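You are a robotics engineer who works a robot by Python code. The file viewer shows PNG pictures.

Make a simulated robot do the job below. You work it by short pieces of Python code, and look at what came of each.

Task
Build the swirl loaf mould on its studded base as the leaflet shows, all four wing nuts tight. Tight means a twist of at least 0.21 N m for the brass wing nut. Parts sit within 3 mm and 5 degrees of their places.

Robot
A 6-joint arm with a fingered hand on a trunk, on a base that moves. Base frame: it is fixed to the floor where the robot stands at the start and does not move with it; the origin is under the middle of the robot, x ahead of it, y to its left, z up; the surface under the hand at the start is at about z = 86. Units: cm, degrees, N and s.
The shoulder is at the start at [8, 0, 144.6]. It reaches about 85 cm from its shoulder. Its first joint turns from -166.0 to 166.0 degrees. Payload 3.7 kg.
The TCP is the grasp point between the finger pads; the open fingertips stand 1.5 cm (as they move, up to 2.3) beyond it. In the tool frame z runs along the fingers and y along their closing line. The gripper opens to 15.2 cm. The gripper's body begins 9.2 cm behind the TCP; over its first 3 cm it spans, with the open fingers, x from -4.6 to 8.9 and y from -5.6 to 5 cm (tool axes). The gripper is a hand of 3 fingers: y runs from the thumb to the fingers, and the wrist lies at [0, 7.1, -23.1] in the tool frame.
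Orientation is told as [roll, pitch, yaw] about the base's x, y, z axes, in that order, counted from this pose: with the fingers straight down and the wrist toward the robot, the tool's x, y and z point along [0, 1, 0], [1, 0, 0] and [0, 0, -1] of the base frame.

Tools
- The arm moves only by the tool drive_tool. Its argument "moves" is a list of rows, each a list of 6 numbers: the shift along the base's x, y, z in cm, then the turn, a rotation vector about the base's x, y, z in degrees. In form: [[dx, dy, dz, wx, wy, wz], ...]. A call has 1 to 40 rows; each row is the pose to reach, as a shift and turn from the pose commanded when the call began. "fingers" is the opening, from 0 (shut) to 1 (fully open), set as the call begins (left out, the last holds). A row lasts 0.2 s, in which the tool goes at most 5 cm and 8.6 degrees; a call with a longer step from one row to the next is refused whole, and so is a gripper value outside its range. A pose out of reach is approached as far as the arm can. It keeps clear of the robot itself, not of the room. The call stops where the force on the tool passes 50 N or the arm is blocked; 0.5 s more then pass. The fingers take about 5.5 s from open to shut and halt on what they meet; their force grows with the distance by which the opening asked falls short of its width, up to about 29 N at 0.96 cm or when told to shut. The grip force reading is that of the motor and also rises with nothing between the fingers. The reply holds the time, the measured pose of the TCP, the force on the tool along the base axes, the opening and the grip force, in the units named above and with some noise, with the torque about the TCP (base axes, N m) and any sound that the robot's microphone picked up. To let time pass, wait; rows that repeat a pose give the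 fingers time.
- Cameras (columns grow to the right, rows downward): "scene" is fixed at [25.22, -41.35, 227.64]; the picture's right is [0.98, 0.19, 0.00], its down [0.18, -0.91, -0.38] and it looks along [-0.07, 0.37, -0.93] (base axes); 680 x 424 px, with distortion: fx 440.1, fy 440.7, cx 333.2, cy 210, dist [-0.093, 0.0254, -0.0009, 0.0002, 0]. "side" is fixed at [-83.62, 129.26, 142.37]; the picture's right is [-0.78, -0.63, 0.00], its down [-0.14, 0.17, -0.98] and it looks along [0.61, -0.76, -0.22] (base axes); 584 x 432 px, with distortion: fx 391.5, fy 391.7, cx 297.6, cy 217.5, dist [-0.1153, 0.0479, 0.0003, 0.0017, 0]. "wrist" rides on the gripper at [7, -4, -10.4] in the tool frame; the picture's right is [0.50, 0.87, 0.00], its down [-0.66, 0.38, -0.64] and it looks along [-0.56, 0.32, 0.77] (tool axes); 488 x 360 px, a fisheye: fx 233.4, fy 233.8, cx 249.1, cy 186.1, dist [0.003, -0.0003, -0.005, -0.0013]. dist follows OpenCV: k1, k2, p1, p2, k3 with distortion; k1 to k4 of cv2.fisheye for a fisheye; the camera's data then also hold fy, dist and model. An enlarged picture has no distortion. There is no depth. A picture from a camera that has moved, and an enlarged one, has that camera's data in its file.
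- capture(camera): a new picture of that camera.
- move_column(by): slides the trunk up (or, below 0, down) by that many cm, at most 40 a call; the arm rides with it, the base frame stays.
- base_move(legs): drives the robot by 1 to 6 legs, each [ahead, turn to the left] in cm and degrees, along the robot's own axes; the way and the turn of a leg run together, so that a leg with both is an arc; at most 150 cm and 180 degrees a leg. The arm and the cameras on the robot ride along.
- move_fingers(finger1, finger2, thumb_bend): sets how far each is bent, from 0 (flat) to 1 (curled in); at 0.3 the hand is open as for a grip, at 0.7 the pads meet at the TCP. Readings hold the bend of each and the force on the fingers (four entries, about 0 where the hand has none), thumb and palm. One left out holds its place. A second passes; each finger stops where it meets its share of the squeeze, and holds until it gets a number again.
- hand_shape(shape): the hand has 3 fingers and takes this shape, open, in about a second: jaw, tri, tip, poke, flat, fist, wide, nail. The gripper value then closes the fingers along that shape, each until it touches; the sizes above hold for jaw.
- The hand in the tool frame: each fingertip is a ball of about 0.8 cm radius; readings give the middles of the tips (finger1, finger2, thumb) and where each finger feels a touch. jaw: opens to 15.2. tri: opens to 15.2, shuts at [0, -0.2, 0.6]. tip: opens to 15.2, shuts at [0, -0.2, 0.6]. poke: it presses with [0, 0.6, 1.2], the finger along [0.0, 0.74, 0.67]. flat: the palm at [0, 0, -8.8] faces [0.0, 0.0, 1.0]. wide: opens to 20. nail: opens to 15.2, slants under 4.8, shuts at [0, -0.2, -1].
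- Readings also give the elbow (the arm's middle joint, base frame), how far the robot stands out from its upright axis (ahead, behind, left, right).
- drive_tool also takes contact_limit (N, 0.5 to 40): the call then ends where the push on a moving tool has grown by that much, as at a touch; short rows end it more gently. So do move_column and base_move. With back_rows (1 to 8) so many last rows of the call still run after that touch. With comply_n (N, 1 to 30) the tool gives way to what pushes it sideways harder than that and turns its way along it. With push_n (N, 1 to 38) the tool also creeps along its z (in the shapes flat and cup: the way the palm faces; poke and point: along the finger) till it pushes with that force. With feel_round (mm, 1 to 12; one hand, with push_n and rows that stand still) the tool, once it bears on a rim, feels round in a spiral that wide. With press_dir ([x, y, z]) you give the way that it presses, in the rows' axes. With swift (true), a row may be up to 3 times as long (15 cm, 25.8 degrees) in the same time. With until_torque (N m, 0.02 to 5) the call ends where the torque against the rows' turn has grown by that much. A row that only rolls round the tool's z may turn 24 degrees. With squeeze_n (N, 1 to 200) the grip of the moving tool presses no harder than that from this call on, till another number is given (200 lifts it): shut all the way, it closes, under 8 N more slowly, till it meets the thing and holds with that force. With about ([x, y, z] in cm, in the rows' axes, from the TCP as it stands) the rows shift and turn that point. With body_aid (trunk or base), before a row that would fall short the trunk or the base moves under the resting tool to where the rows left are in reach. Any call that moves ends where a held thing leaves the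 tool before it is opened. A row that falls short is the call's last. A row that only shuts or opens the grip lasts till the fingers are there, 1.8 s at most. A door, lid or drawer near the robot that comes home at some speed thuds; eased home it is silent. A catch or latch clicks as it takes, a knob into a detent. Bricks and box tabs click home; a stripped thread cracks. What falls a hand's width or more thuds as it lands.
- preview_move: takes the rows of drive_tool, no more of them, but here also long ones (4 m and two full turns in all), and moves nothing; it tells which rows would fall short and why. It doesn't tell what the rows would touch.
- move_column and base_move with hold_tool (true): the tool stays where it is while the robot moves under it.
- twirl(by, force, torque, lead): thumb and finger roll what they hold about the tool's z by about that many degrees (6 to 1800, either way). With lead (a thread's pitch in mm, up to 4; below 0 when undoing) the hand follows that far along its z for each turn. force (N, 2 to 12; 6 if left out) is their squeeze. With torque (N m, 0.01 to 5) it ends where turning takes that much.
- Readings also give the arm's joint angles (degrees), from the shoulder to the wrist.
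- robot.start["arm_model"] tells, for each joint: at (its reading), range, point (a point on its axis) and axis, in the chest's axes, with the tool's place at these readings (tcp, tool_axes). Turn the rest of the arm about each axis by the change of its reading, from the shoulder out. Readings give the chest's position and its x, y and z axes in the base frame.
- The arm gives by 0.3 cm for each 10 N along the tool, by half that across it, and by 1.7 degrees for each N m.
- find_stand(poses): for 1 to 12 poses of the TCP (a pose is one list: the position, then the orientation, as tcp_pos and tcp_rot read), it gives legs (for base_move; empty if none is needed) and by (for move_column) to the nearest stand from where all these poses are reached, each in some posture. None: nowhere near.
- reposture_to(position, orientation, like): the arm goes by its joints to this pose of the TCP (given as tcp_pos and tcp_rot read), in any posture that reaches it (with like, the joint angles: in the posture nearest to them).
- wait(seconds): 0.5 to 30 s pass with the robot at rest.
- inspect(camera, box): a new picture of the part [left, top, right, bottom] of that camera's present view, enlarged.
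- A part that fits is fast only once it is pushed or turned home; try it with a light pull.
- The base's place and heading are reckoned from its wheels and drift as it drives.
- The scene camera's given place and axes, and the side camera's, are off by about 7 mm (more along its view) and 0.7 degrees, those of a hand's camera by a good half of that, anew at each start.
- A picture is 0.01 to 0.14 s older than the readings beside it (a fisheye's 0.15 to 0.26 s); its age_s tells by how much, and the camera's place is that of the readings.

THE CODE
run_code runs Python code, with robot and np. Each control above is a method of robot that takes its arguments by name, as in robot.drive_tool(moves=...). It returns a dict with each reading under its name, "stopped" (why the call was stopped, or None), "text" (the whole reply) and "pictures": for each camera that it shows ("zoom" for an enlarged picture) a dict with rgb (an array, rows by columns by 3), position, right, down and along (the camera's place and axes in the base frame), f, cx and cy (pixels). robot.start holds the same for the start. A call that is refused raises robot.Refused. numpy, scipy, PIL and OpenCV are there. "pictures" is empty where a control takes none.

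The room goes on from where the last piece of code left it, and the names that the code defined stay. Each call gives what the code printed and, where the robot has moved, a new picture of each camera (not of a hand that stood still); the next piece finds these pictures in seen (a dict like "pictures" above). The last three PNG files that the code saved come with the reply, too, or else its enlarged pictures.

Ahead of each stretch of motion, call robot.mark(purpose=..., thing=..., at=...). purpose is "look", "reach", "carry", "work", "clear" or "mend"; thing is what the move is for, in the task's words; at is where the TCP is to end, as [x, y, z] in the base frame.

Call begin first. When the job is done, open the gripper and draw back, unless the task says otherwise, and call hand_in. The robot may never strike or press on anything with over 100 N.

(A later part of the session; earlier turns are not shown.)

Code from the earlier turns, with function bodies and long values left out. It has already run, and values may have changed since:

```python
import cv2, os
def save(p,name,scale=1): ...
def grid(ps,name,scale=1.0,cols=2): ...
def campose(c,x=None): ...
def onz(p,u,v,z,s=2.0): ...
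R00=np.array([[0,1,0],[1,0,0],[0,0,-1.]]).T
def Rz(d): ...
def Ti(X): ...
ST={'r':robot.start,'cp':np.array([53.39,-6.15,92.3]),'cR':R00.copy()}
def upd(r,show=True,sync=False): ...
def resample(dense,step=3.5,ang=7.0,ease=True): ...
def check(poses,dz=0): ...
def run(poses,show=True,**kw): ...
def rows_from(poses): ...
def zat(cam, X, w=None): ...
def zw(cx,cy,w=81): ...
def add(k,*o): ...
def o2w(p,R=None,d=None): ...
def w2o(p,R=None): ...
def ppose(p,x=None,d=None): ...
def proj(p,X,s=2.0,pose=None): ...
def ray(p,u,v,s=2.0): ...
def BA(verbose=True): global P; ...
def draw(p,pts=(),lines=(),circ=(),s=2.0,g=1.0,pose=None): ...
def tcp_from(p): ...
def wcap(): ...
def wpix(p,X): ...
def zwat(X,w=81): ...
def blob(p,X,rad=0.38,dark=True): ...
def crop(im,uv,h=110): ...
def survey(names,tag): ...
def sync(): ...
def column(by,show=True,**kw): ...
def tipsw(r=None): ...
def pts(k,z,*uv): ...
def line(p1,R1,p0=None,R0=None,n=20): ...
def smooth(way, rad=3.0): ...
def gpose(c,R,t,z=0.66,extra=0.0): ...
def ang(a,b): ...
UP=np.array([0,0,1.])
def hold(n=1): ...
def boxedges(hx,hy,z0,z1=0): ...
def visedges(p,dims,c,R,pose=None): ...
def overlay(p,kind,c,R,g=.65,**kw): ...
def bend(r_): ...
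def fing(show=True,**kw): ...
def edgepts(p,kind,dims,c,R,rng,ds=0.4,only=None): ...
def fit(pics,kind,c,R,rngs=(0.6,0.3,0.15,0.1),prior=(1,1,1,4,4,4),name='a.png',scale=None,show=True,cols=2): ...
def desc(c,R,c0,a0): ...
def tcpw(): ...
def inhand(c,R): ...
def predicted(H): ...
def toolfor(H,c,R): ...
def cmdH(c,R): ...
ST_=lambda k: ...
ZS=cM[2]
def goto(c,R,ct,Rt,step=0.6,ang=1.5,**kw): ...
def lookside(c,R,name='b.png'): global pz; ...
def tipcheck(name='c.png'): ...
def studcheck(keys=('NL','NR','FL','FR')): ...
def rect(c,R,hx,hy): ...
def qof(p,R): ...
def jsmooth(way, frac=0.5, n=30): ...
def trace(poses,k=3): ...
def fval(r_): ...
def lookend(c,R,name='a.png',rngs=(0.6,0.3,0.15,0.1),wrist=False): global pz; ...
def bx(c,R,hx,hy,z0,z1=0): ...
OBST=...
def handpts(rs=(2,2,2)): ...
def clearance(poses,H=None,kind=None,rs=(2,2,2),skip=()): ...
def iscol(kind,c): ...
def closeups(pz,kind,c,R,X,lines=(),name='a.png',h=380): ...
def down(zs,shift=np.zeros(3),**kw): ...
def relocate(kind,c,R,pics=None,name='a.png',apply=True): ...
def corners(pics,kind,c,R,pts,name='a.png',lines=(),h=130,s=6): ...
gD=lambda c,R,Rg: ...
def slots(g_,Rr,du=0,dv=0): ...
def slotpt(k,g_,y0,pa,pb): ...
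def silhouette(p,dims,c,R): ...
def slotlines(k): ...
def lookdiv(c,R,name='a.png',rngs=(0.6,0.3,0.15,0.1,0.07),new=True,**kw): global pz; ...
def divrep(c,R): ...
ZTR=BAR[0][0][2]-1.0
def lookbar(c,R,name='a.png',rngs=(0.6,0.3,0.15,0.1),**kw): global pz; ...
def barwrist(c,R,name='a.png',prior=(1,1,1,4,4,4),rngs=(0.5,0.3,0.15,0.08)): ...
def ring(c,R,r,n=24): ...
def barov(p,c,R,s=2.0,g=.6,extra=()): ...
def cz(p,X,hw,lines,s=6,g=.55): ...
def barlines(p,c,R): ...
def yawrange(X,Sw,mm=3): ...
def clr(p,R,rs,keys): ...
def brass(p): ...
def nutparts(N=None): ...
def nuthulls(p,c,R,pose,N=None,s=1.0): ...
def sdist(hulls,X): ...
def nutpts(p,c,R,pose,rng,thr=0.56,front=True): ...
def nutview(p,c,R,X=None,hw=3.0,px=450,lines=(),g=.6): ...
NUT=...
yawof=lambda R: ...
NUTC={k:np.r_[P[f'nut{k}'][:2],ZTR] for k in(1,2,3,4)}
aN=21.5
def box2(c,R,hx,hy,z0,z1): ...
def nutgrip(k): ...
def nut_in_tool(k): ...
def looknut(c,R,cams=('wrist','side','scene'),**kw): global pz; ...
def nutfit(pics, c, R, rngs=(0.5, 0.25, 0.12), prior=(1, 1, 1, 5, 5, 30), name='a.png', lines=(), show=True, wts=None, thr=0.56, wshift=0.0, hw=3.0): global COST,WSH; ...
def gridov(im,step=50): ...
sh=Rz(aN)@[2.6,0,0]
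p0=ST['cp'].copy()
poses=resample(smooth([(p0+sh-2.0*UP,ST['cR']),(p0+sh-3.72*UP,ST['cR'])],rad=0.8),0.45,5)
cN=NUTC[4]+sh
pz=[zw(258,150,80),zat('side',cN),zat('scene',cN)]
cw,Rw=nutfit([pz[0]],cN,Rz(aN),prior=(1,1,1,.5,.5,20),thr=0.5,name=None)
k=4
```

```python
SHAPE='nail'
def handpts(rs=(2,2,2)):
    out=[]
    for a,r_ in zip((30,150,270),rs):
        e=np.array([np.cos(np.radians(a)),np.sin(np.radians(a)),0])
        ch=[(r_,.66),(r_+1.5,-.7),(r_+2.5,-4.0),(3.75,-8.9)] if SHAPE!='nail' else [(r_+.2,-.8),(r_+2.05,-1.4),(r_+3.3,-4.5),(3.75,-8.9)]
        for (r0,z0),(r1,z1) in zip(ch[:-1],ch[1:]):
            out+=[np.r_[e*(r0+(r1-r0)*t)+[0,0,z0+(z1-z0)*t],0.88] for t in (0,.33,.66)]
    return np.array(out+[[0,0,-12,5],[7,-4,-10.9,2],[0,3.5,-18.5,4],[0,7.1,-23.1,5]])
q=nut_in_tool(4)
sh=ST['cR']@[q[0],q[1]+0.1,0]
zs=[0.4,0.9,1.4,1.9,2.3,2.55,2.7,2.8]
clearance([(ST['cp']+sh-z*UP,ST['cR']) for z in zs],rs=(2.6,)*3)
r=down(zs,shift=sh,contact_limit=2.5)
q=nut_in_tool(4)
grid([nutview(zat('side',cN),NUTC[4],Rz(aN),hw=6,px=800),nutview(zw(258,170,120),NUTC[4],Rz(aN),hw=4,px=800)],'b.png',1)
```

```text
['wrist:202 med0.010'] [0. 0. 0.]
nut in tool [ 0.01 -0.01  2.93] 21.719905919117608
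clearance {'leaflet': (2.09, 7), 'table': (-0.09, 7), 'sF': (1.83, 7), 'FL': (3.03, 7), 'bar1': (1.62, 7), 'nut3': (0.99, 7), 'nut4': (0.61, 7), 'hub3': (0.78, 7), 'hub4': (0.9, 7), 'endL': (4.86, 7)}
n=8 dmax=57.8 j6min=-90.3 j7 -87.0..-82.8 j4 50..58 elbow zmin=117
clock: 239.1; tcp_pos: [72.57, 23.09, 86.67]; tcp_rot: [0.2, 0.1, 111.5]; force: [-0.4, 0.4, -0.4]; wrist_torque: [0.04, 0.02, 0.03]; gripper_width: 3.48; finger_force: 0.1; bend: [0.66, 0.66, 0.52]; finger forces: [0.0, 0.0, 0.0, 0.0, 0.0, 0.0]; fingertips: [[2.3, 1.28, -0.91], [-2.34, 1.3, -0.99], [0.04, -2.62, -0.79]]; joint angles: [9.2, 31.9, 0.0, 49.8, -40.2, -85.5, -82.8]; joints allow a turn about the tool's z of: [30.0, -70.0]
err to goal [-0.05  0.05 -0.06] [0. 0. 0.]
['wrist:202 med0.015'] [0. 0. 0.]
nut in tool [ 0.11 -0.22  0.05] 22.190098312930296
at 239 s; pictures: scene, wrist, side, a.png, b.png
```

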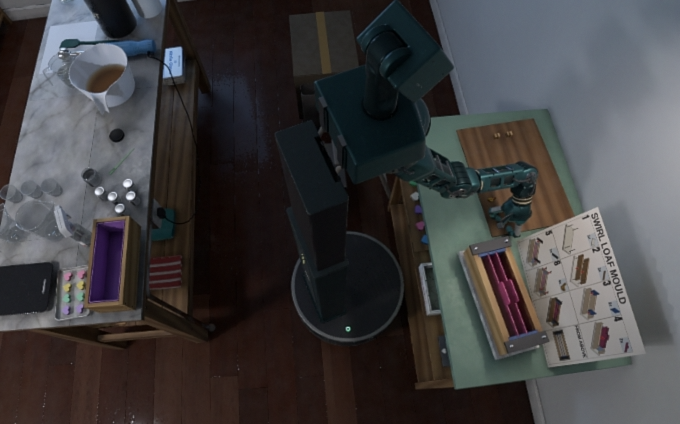

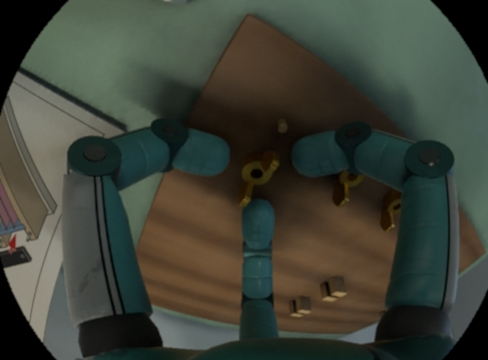

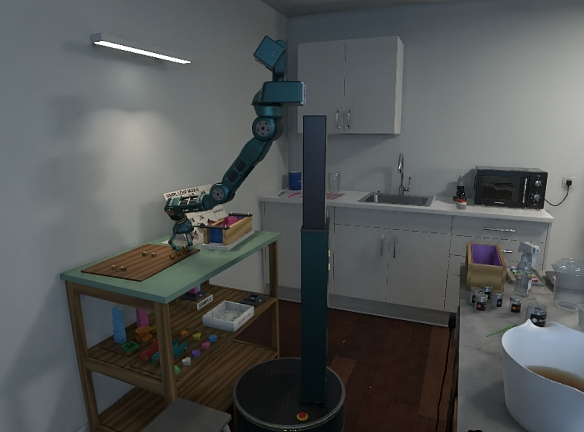

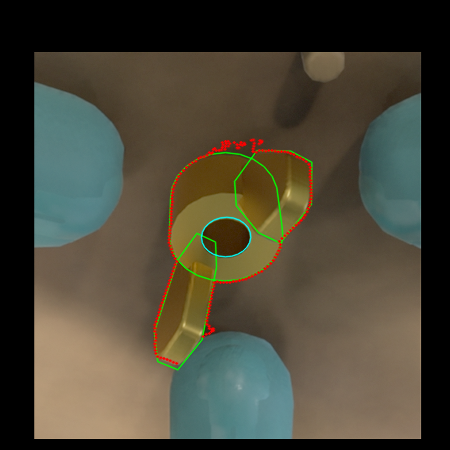

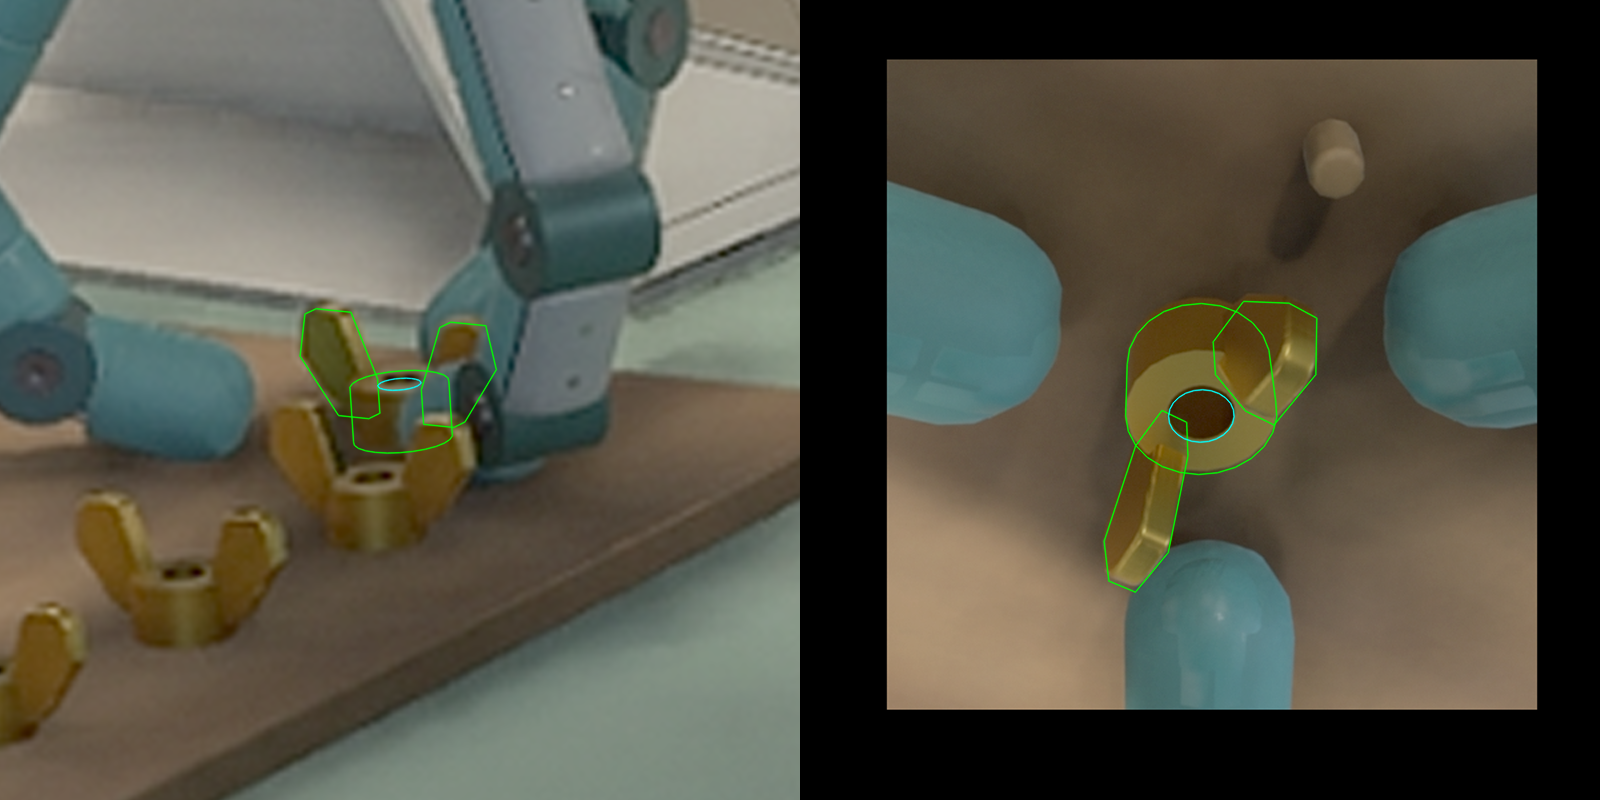

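```python
r=down([0.12,0.24,0.36,0.48],contact_limit=2.0)
r=run(hold(3),fingers=0.0,squeeze_n=6)
w0=zw(258,172,75)
grid([nutview(zat('side',cN),NUTC[4],Rz(aN),hw=4,px=780),draw(w0,s=1.6,g=.5)],'b.png',1)
```

```text
n=4 dmax=58.1 j6min=-85.1 j7 -82.6..-81.9 j4 48..49 elbow zmin=117
clock: 240.3; tcp_pos: [72.61, 23.09, 86.6]; tcp_rot: [0.2, 0.1, 111.5]; force: [0.1, -0.2, 1.1]; wrist_torque: [0.02, 0.0, -0.04]; gripper_width: 3.48; finger_force: 0.1; bend: [0.66, 0.66, 0.52]; finger forces: [0.0, 0.3, 0.0, 0.0, 0.1, 0.1]; fingertips: [[2.3, 1.28, -0.91], [-2.34, 1.3, -0.99], [-0.04, -2.59, -1.0]]; joint angles: [9.2, 32.1, 0.0, 49.4, -40.2, -85.2, -82.6]; joints allow a turn about the tool's z of: [30.0, -70.0]; stopped in row 3: the force on the tool changed by as much as was asked; the commanded pose now lies on the row's line, as far along as the tool got
err to goal [-0.01  0.05  0.35] [0. 0. 0.]
clock: 242.3; tcp_pos: [72.59, 23.09, 86.56]; tcp_rot: [0.2, 0.1, 111.5]; force: [0.3, 1.0, 0.5]; mean force: [0.04, 0.09, 0.71]; wrist_torque: [0.02, 0.0, -0.03]; gripper_width: 1.22; finger_force: 4.3; bend: [0.73, 0.73, 0.58]; finger forces: [3.9, 2.0, 0.0, 0.0, 4.6, 0.0]; fingertips: [[1.05, 0.6, -1.01], [-1.15, 0.58, -1.13], [0.06, -1.6, -1.03]]; touch: [[0.77, 0.25, -1.0], [-0.68, 0.11, -1.09], [0.13, -0.95, -1.03]]; joint angles: [9.2, 32.1, 0.0, 49.3, -40.2, -85.2, -82.6]; joints allow a turn about the tool's z of: [30.0, -70.0]
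err to goal [-0.02  0.   -0.04] [0. 0. 0.]
at 242 s; pictures: scene, wrist, side, b.png
```

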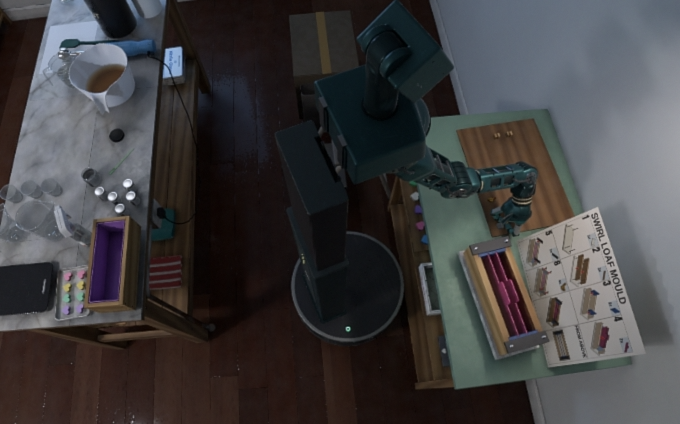

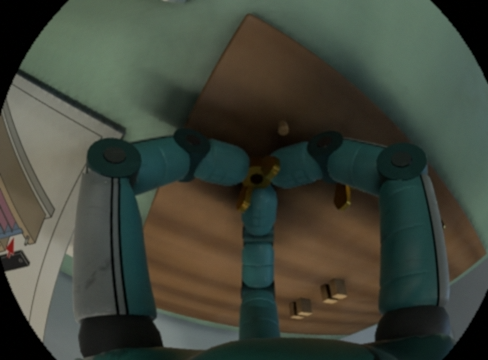

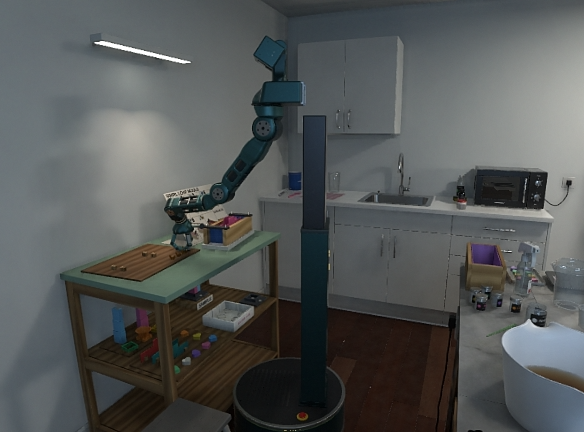

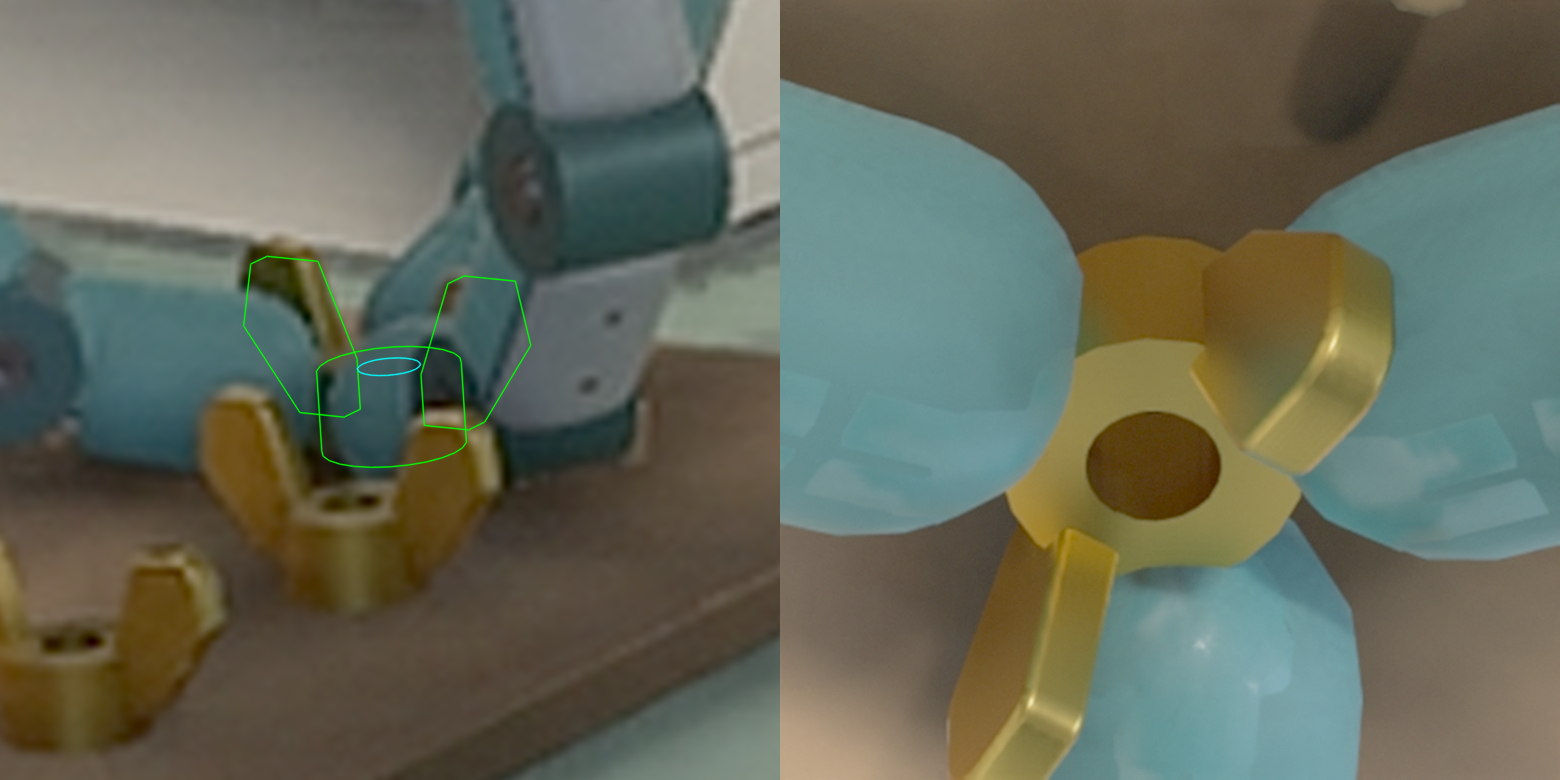

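```python
robot.mark(purpose='carry',thing='first wing nut',at=[float(x) for x in w2o(ST_('NR')-0.2*UP)])
CPG=(ST['cp'].copy(),ST['cR'].copy())
r=down([-0.4,-1.0,-1.6])
w1=zw(258,172,75)
grid([draw(w0,s=1.6,g=.5),draw(w1,s=1.6,g=.5)],'a.png',1)
```

```text
n=3 dmax=57.6 j6min=-88.6 j7 -85.4..-83.3 j4 51..55 elbow zmin=117
clock: 243.4; tcp_pos: [72.54, 23.11, 88.14]; tcp_rot: [0.2, 0.1, 111.5]; force: [0.2, 0.5, -0.6]; wrist_torque: [0.01, 0.04, 0.0]; gripper_width: 1.24; finger_force: 4.3; bend: [0.73, 0.73, 0.58]; finger forces: [4.1, 1.7, 0.1, 0.1, 4.5, 0.0]; fingertips: [[1.09, 0.63, -1.11], [-1.15, 0.58, -1.13], [0.06, -1.6, -1.03]]; touch: [[0.86, 0.22, -0.98], [-0.67, 0.18, -0.97], [0.08, -0.85, -0.96]]; joint angles: [9.2, 31.0, 0.0, 54.8, -40.1, -88.5, -85.4]; joints allow a turn about the tool's z of: [40.0, -70.0]
err to goal [-0.07  0.02 -0.06] [0. 0. 0.]
at 243 s; pictures: scene, wrist, side, a.png
```

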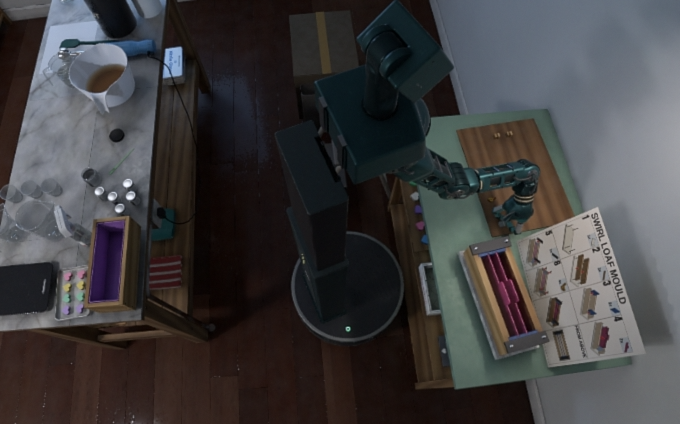

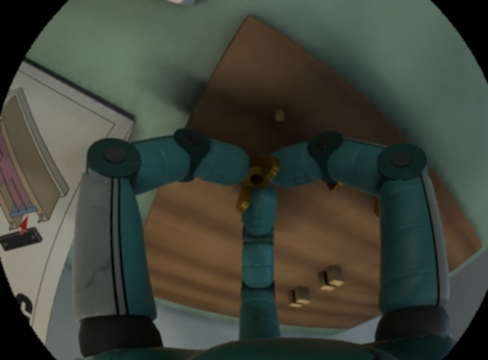

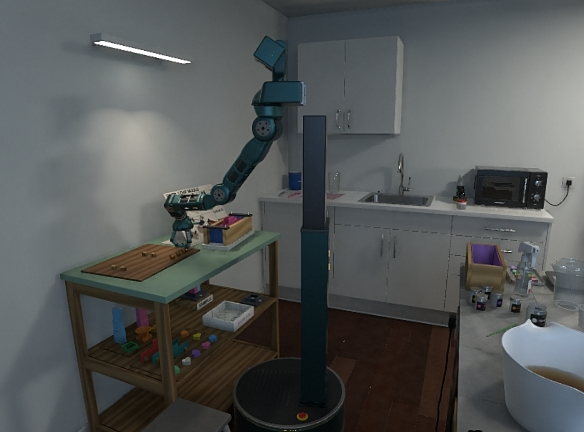

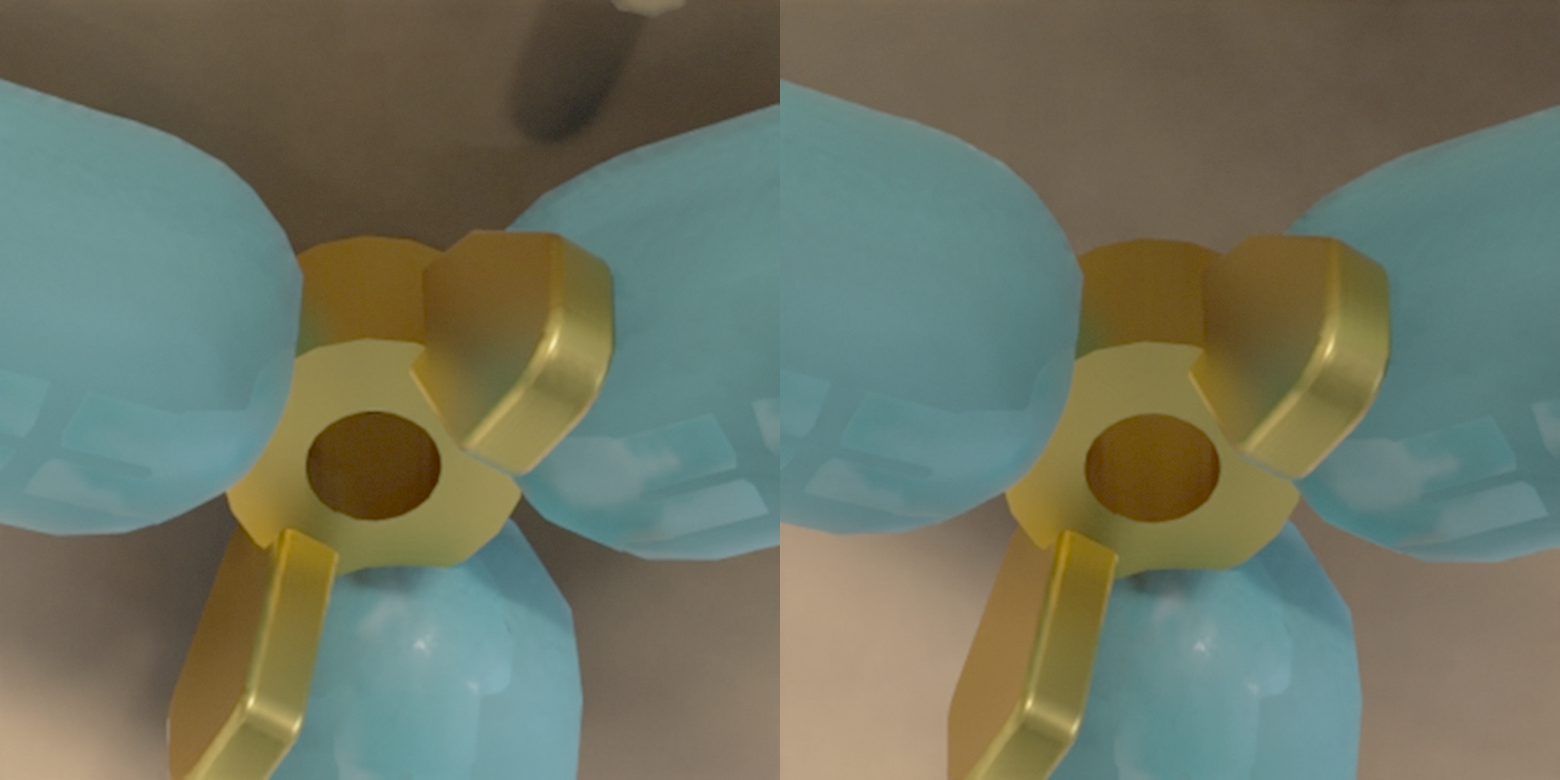

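```python
HN=np.array([0.05,-0.25,-0.15])
def nutpose(c,yaw,Hn=None):
    R=Rz(yaw)@R00;return w2o(np.asarray(c)-R@(HN if Hn is None else Hn),R)
for k in('nut4','hub4'): OBST.pop(k)
g=nutpose(ST_('NR')+1.5*UP,131)
m1=(np.r_[ST['cp'][:2]+[-0.5,0],101.8],Rz(4)@ST['cR'])
m2=nutpose(ST_('NR')+3.2*UP+[0,5,0],129)
poses=resample(smooth([m1,m2,g],rad=[5,3]),3.0,6)
assert check(poses);clearance(poses,rs=(1.3,1.3,1.6))
r=run(poses)
cH=ST_('NR')+1.5*UP
pz=[zw(258,160,75),zat('side',cH),zat('scene',cH)]
def studl(k): return ring(ST_(k),np.eye(3),0.22)+ring(ST_(k)-1.15*UP,np.eye(3),0.3)+[(ST_(k),ST_(k)-1.15*UP)]
grid([nutview(p,cH,Rz(131-90),hw=2.8,px=560,lines=studl('NR')) for p in pz],'a.png',1,3)
```

```text
n=21 dmax=56.2 j6min=-107.0 j7 -163.6..-87.6 j4 58..99 elbow zmin=114
clearance {'leaflet': (3.83, 0), 'table': (2.55, 0), 'sF': (3.31, 0), 'FL': (3.25, 8), 'bar1': (2.63, 0), 'nut3': (2.52, 0), 'hub3': (2.89, 0), 'pFt': (2.51, 14), 'pNt': (2.53, 14), 'sN': (3.44, 20), 'NR': (1.58, 20), 'bar2': (2.43, 20), 'endR': (3.43, 20), 'pN': (4.33, 20)}
clock: 248.1; tcp_pos: [72.08, -20.25, 100.03]; tcp_rot: [-0.2, 0.3, 130.1]; force: [0.5, -0.4, 1.0]; wrist_torque: [-0.03, -0.02, 0.03]; gripper_width: 1.18; finger_force: 5.5; bend: [0.73, 0.73, 0.58]; finger forces: [5.6, 2.7, 0.0, 0.1, 6.4, 0.1]; fingertips: [[1.09, 0.66, -0.94], [-1.15, 0.58, -1.13], [0.01, -1.5, -1.0]]; touch: [[0.68, 0.17, -0.97], [-0.72, 0.1, -1.11], [0.05, -0.94, -1.04]]; joint angles: [66.0, 32.9, 0.0, 77.1, -11.3, -71.3, -163.0]; joints allow a turn about the tool's z of: [90.0, 0.0]
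err to goal [ 0.04 -0.05  0.1 ] [-0.1  -0.35 -0.55]
at 248 s; pictures: scene, wrist, side, a.png
```

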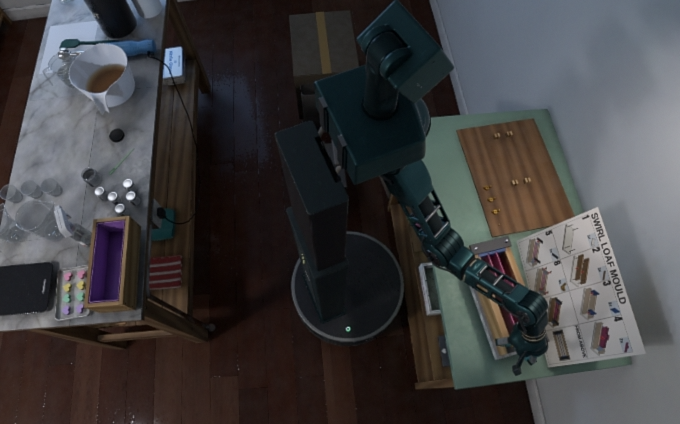

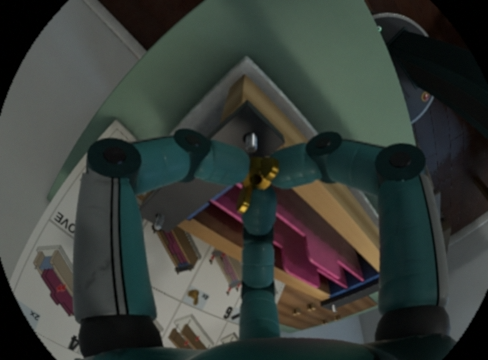

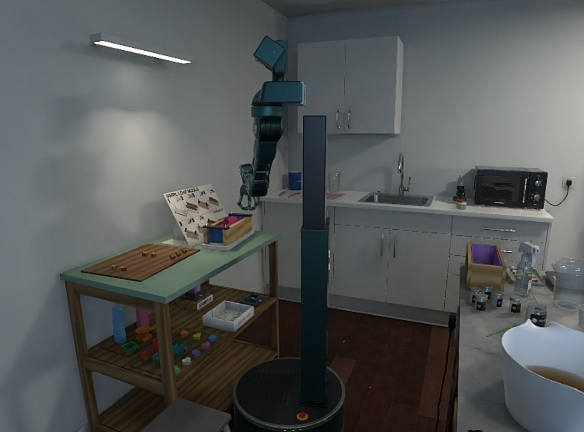

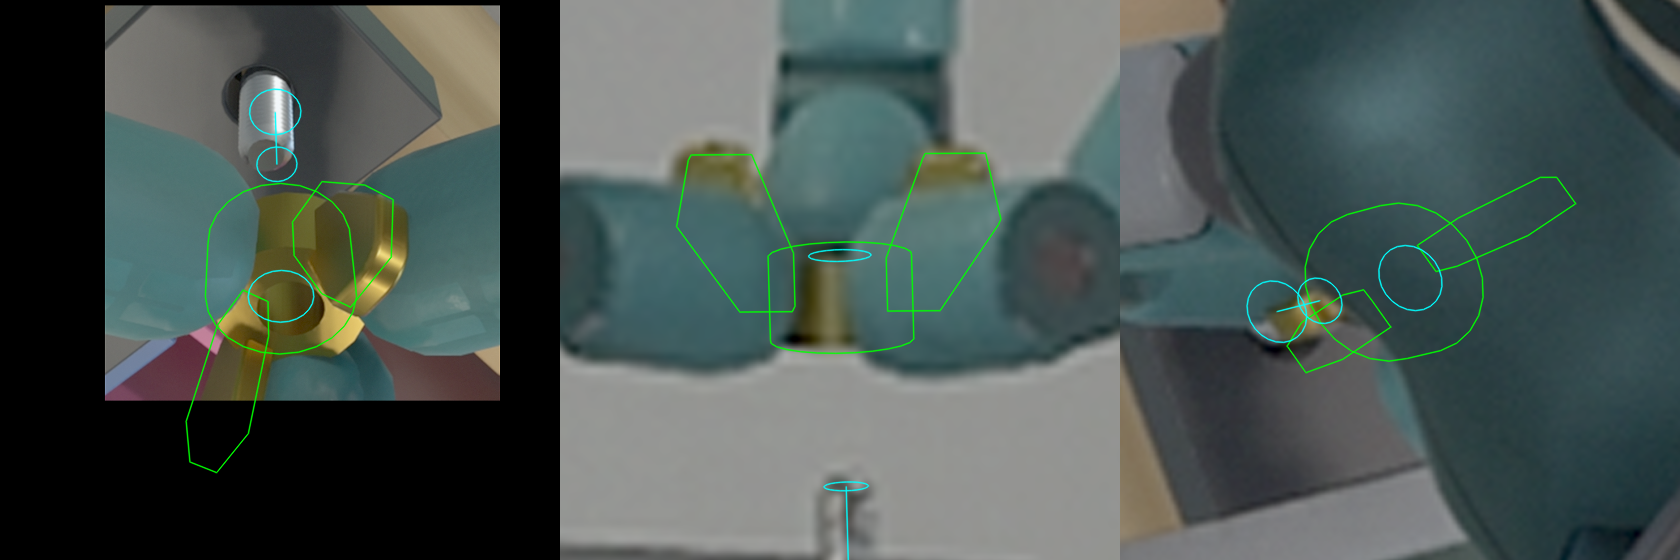

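```python
w2=zw(258,172,75);w3=zw(256,158,62)
def warp_to(p,q):
    # picture p as seen in the view of q (same camera centre), by the cameras' tool-frame axes
    def KR(p):
        Rt=tcp_from(p)[1] if 'tcp' not in p else p['tcp'][1]
        return np.array([[p['f'],0,p['cx']],[0,p['f'],p['cy']],[0,0,1]]),Rt.T@np.array([p['right'],p['down'],p['along']]).T
    K1,R1=KR(p);K2,R2=KR(q);return cv2.warpPerspective(p['rgb'],K2@R2.T@R1@np.linalg.inv(K1),q['rgb'].shape[1::-1])
def edgeov(pa,pb,s=2):
    a=draw(pa,s=s,g=.5);b=draw(pb,s=s,g=.5);e=cv2.Canny(cv2.GaussianBlur(a,(0,0),2),12,30);b[e>0]=(255,0,0);return b
grid([edgeov(w0,w2,1.8),gridov(draw(w3,s=2,g=.6))],'a.png',1)
save(nutview(zat('side',cH),cH,Rz(41),hw=3.6,px=900,lines=studl('NR'),g=.8),'b.png')
```

```text
at 248 s; pictures: a.png, b.png
```

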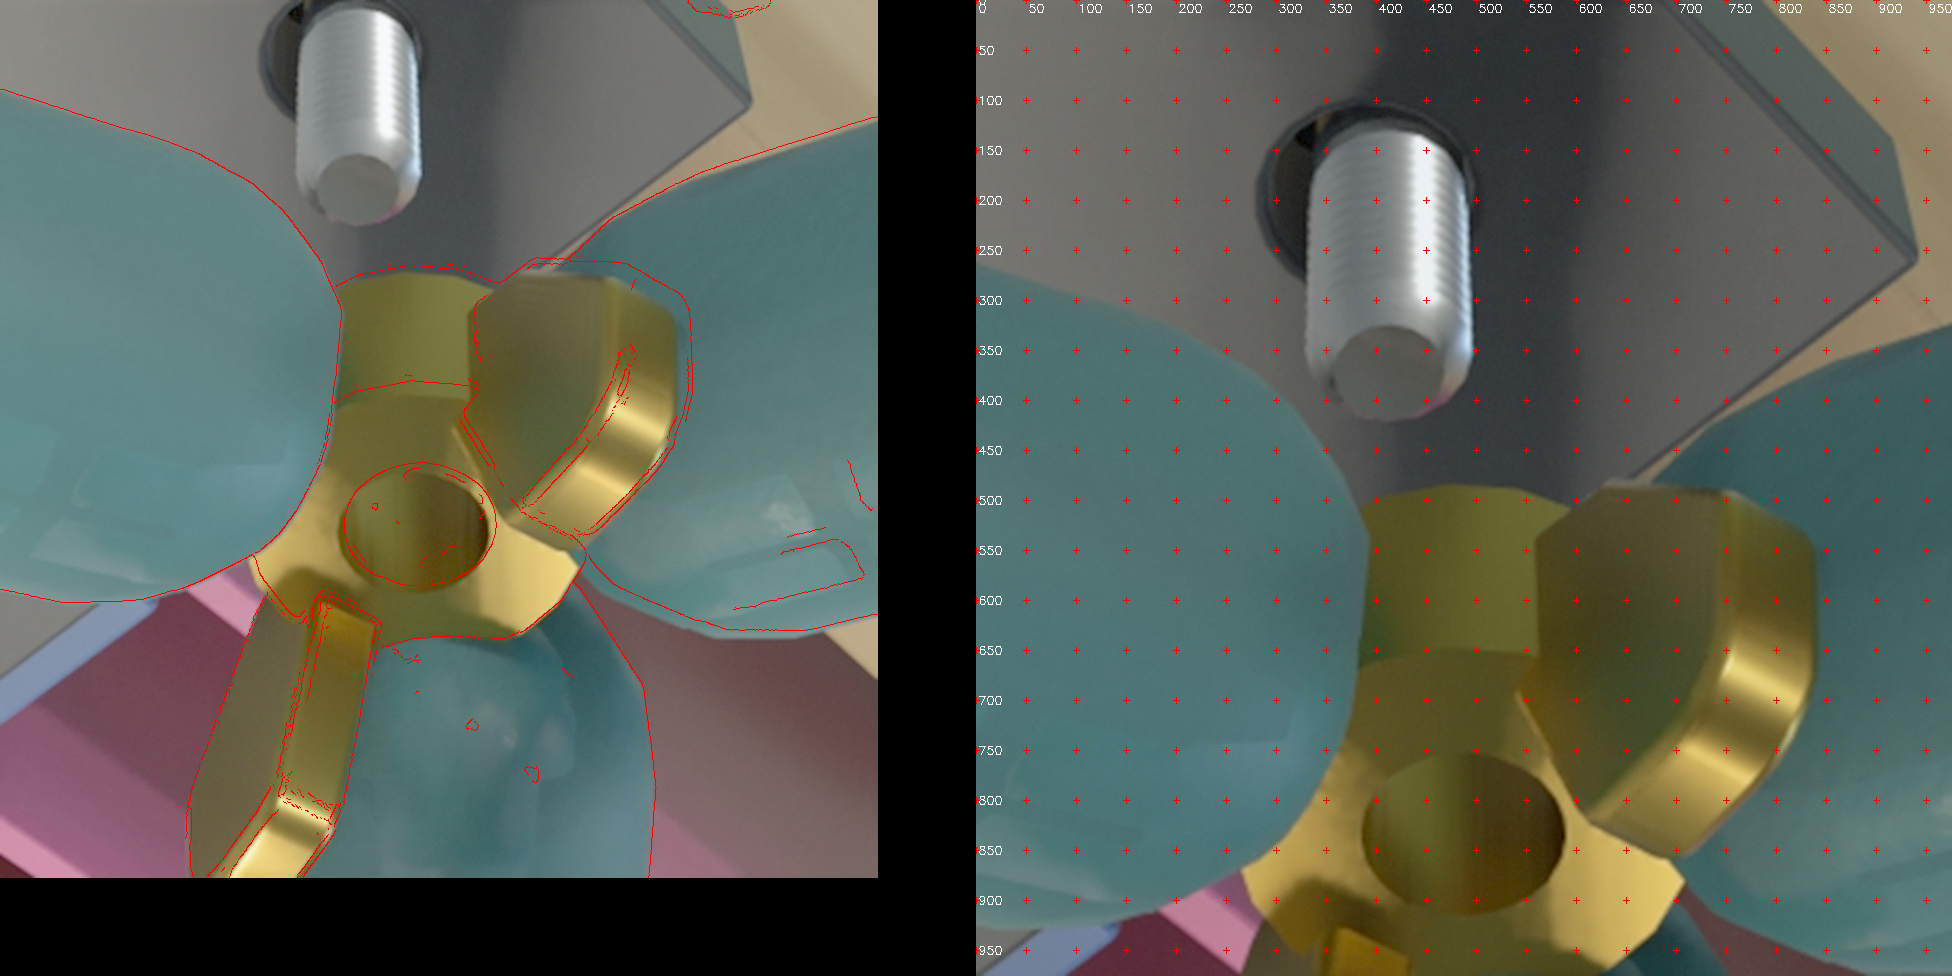

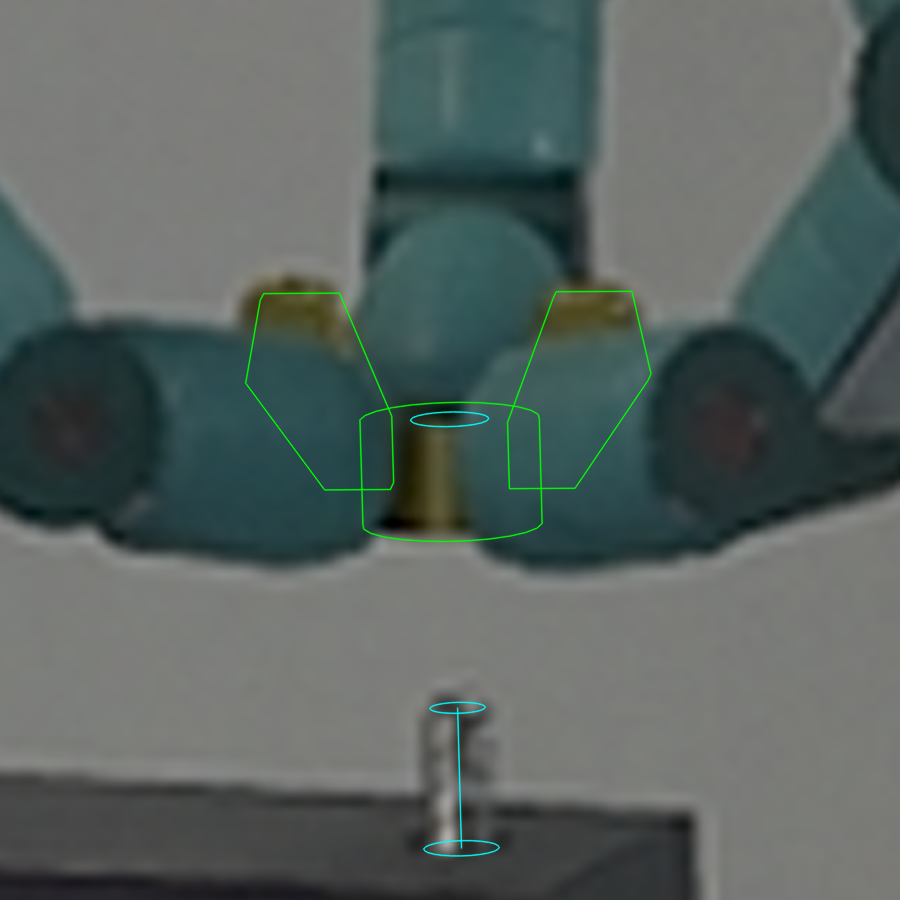

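```python
def reloff(p,stud_uv,hole_uv,dz,s=2.0,edge_uv=None):
    a=onz(p,*stud_uv,ZS+0.04,s);b=onz(p,*hole_uv,ZS+0.04+dz+0.84,s)
    o,Rc=campose('side');v=(a-o)[:2];v/=np.linalg.norm(v);rt=np.array([v[1],-v[0]])
    w=(a-ppose(p)[0])[:2];w/=np.linalg.norm(w)
    print('stud-model',a-ST_(KS),'nut-stud',b-a,'side right',(b-a)[:2]@rt,'along wrist view',(b-a)[:2]@w,w)
    if edge_uv: e=onz(p,*edge_uv,ZS+0.04+dz,s);print('bottom centre along view',(e-a)[:2]@w+NUT['rh'])
    return a,b
KS='NR'
for dz in(1.5,1.56,1.62): a,b=reloff(w3,(412,372),(487,834),dz,edge_uv=(485,485))
a,b=reloff(w3,(412,372),(487,834),1.56,edge_uv=(485,485))
L=ring(a,np.eye(3),0.2)+ring(a-.1*UP,np.eye(3),0.3)+ring(a-1.15*UP,np.eye(3),0.3)
w4=zw(256,168,95)
save(nutview(w4,b-0.84*UP,Rz(41),hw=2.9,px=1000,lines=L),'a.png')
```

```text
stud-model [ 0.07 -0.17  0.03] nut-stud [-0.12  0.33  2.34] side right -0.15381331579408483 along wrist view 0.274388714868316 [0.3  0.95]
bottom centre along view 0.2276796412692994
stud-model [ 0.07 -0.17  0.03] nut-stud [-0.13  0.28  2.4 ] side right -0.1113487094859431 along wrist view 0.22640773911873385 [0.3  0.95]
bottom centre along view 0.1885951656745204
stud-model [ 0.07 -0.17  0.03] nut-stud [-0.14  0.23  2.46] side right -0.06888410317779156 along wrist view 0.17842676336914742 [0.3  0.95]
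bottom centre along view 0.1495106900797447
stud-model [ 0.07 -0.17  0.03] nut-stud [-0.13  0.28  2.4 ] side right -0.1113487094859431 along wrist view 0.22640773911873385 [0.3  0.95]
bottom centre along view 0.1885951656745204
at 248 s; pictures: a.png
```

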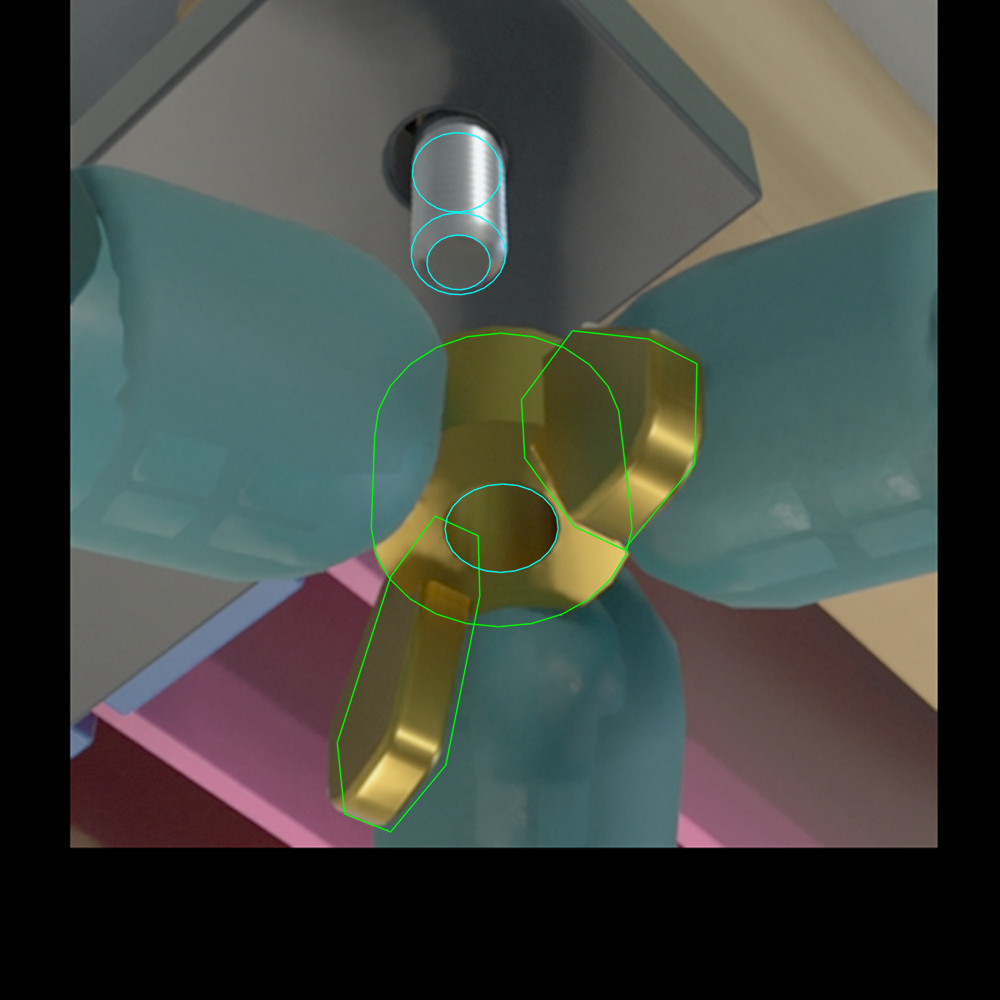

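```python
corner=onz(w3,940,262,ZS+0.04-1.2)-a;print(corner)
r=down([0.45,0.9,1.25],shift=np.array([0.135,-0.22,0]))
cH=ST_('NR')+0.38*UP
w3=zw(262,164,70)
grid([gridov(draw(w3,s=2,g=.6)),nutview(zat('side',cH),cH,Rz(41),hw=3.6,px=900,lines=studl('NR'),g=.8)],'a.png',1)
```

```text
[-1.9   0.89 -1.2 ]
n=3 dmax=52.5 j6min=-70.2 j7 -163.5..-163.1 j4 74..76 elbow zmin=117
clock: 249.2; tcp_pos: [72.03, -20.38, 98.68]; tcp_rot: [-0.2, 0.3, 130.0]; force: [-0.2, 0.0, 0.1]; wrist_torque: [-0.01, 0.03, -0.02]; gripper_width: 1.19; finger_force: 5.9; bend: [0.73, 0.73, 0.58]; finger forces: [5.4, 2.7, 0.1, 0.0, 5.9, 0.0]; fingertips: [[1.09, 0.66, -0.94], [-1.15, 0.58, -1.13], [0.01, -1.5, -1.0]]; touch: [[0.71, 0.18, -0.96], [-0.73, 0.19, -1.15], [-0.02, -1.02, -1.04]]; joint angles: [66.2, 32.9, 0.0, 74.1, -11.5, -68.5, -162.6]; joints allow a turn about the tool's z of: [90.0, 0.0]
err to goal [-0.15  0.04 -0.  ] [-0.1  -0.35 -0.65]
at 249 s; pictures: scene, wrist, side, a.png
```

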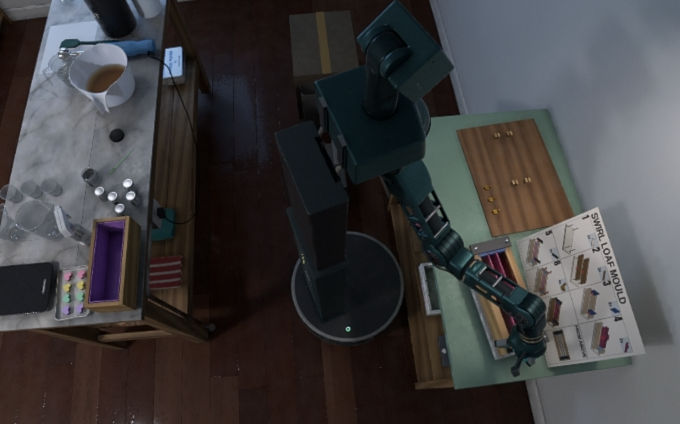

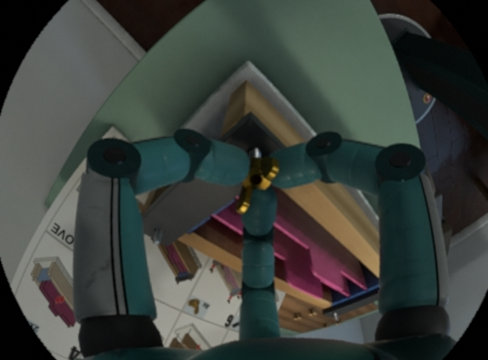

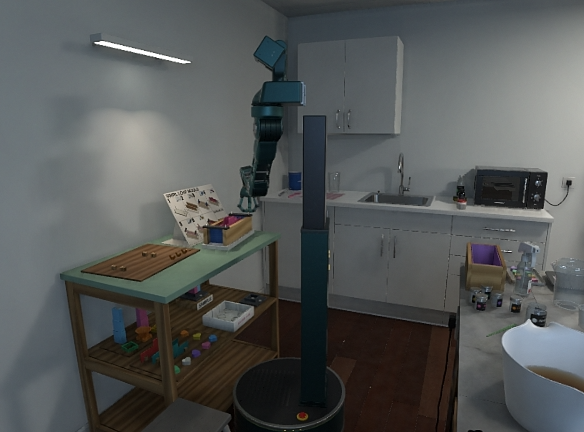

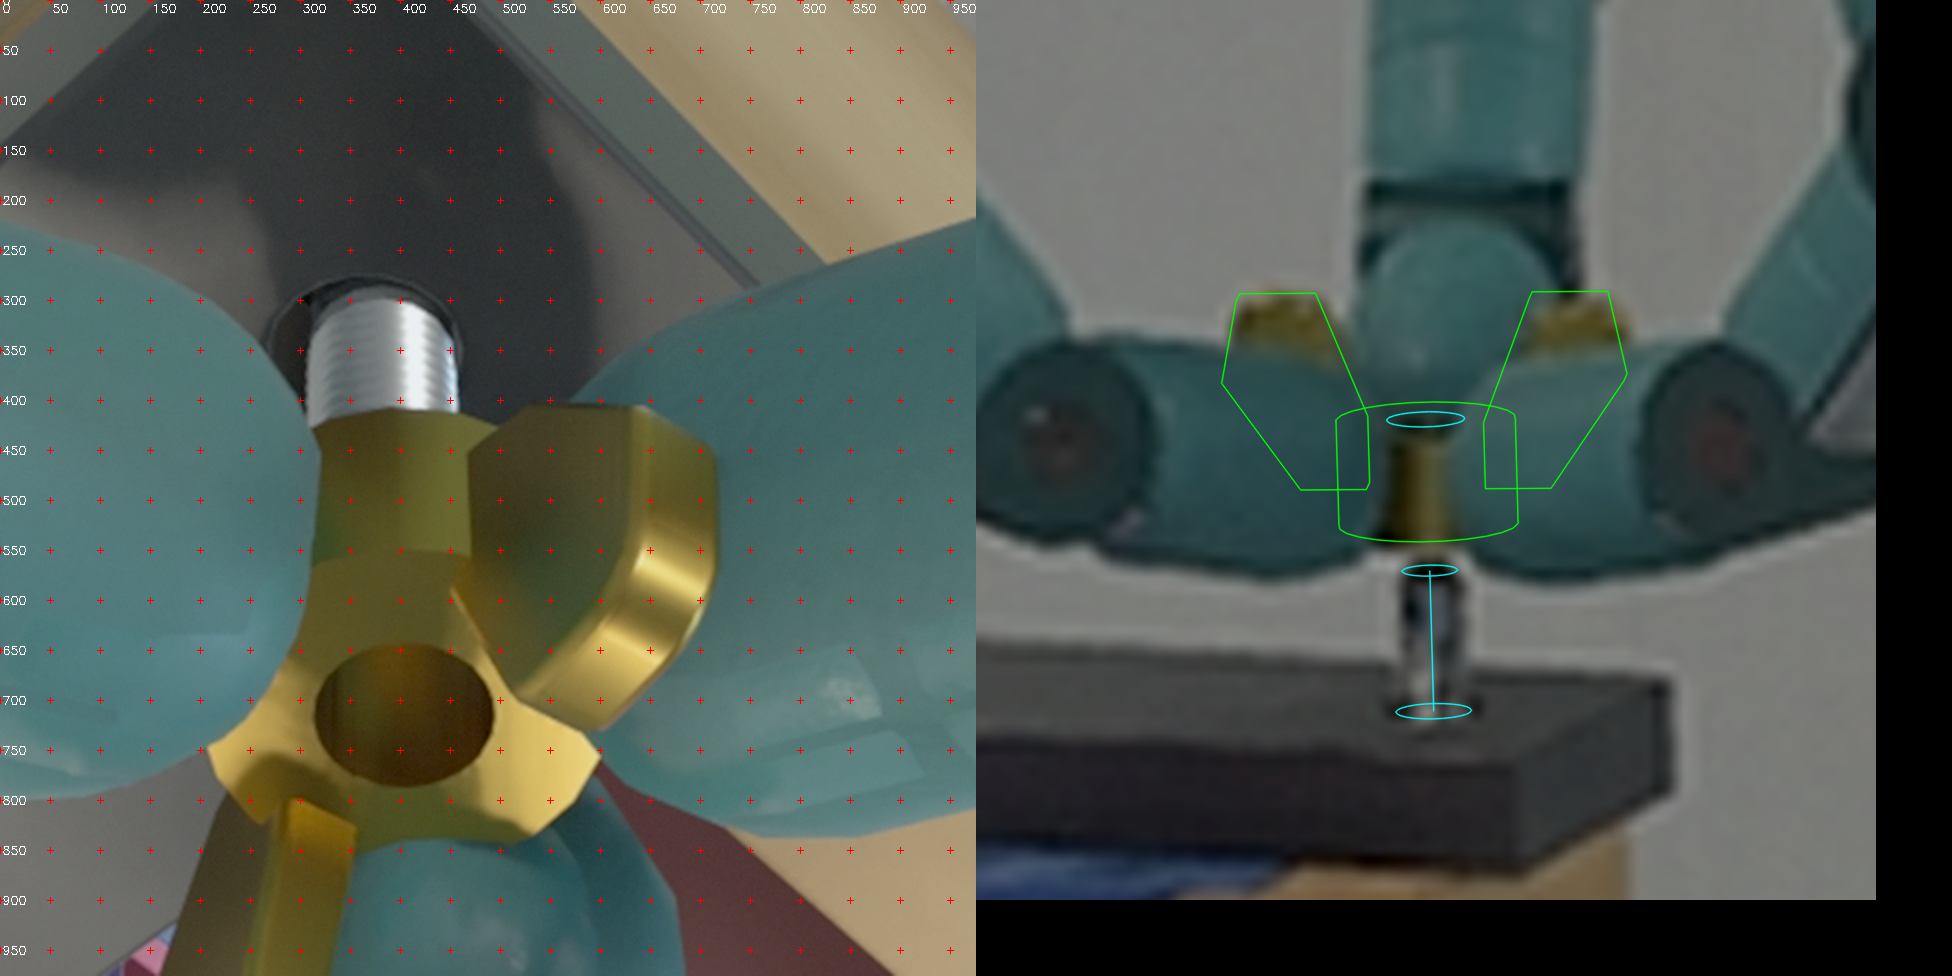

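```python
def reloff2(p,apex_uv,hole_uv,dz,edge_uv=None,s=2.0):
    a=onz(p,*apex_uv,ZS+0.04-1.27,s);w=np.r_[(a-ppose(p)[0])[:2],0];w/=np.linalg.norm(w);a=a+0.3*w+1.27*UP
    b=onz(p,*hole_uv,ZS+0.04+dz+0.84,s)
    o,Rc=campose('side');v=(a-o)[:2];v/=np.linalg.norm(v);rt=np.array([v[1],-v[0]])
    print('stud-model',a-ST_(KS),'nut-stud',b-a,'side right %.2f along %.2f'%((b-a)[:2]@rt,(b-a)@w),w)
    if edge_uv: e=onz(p,*edge_uv,ZS+0.04+dz,s);print('bottom centre along view %.2f'%((e-a)@w+NUT['rh']))
    return a,b
a,b=reloff2(w3,(382,297),(405,715),0.30,(403,408))
```

```text
stud-model [ 0.19 -0.1   0.03] nut-stud [-0.03 -0.05  1.14] side right 0.06 along -0.06 [0.27 0.96 0.  ]
bottom centre along view -0.08
at 249 s; pictures: none, as the robot has not moved
```

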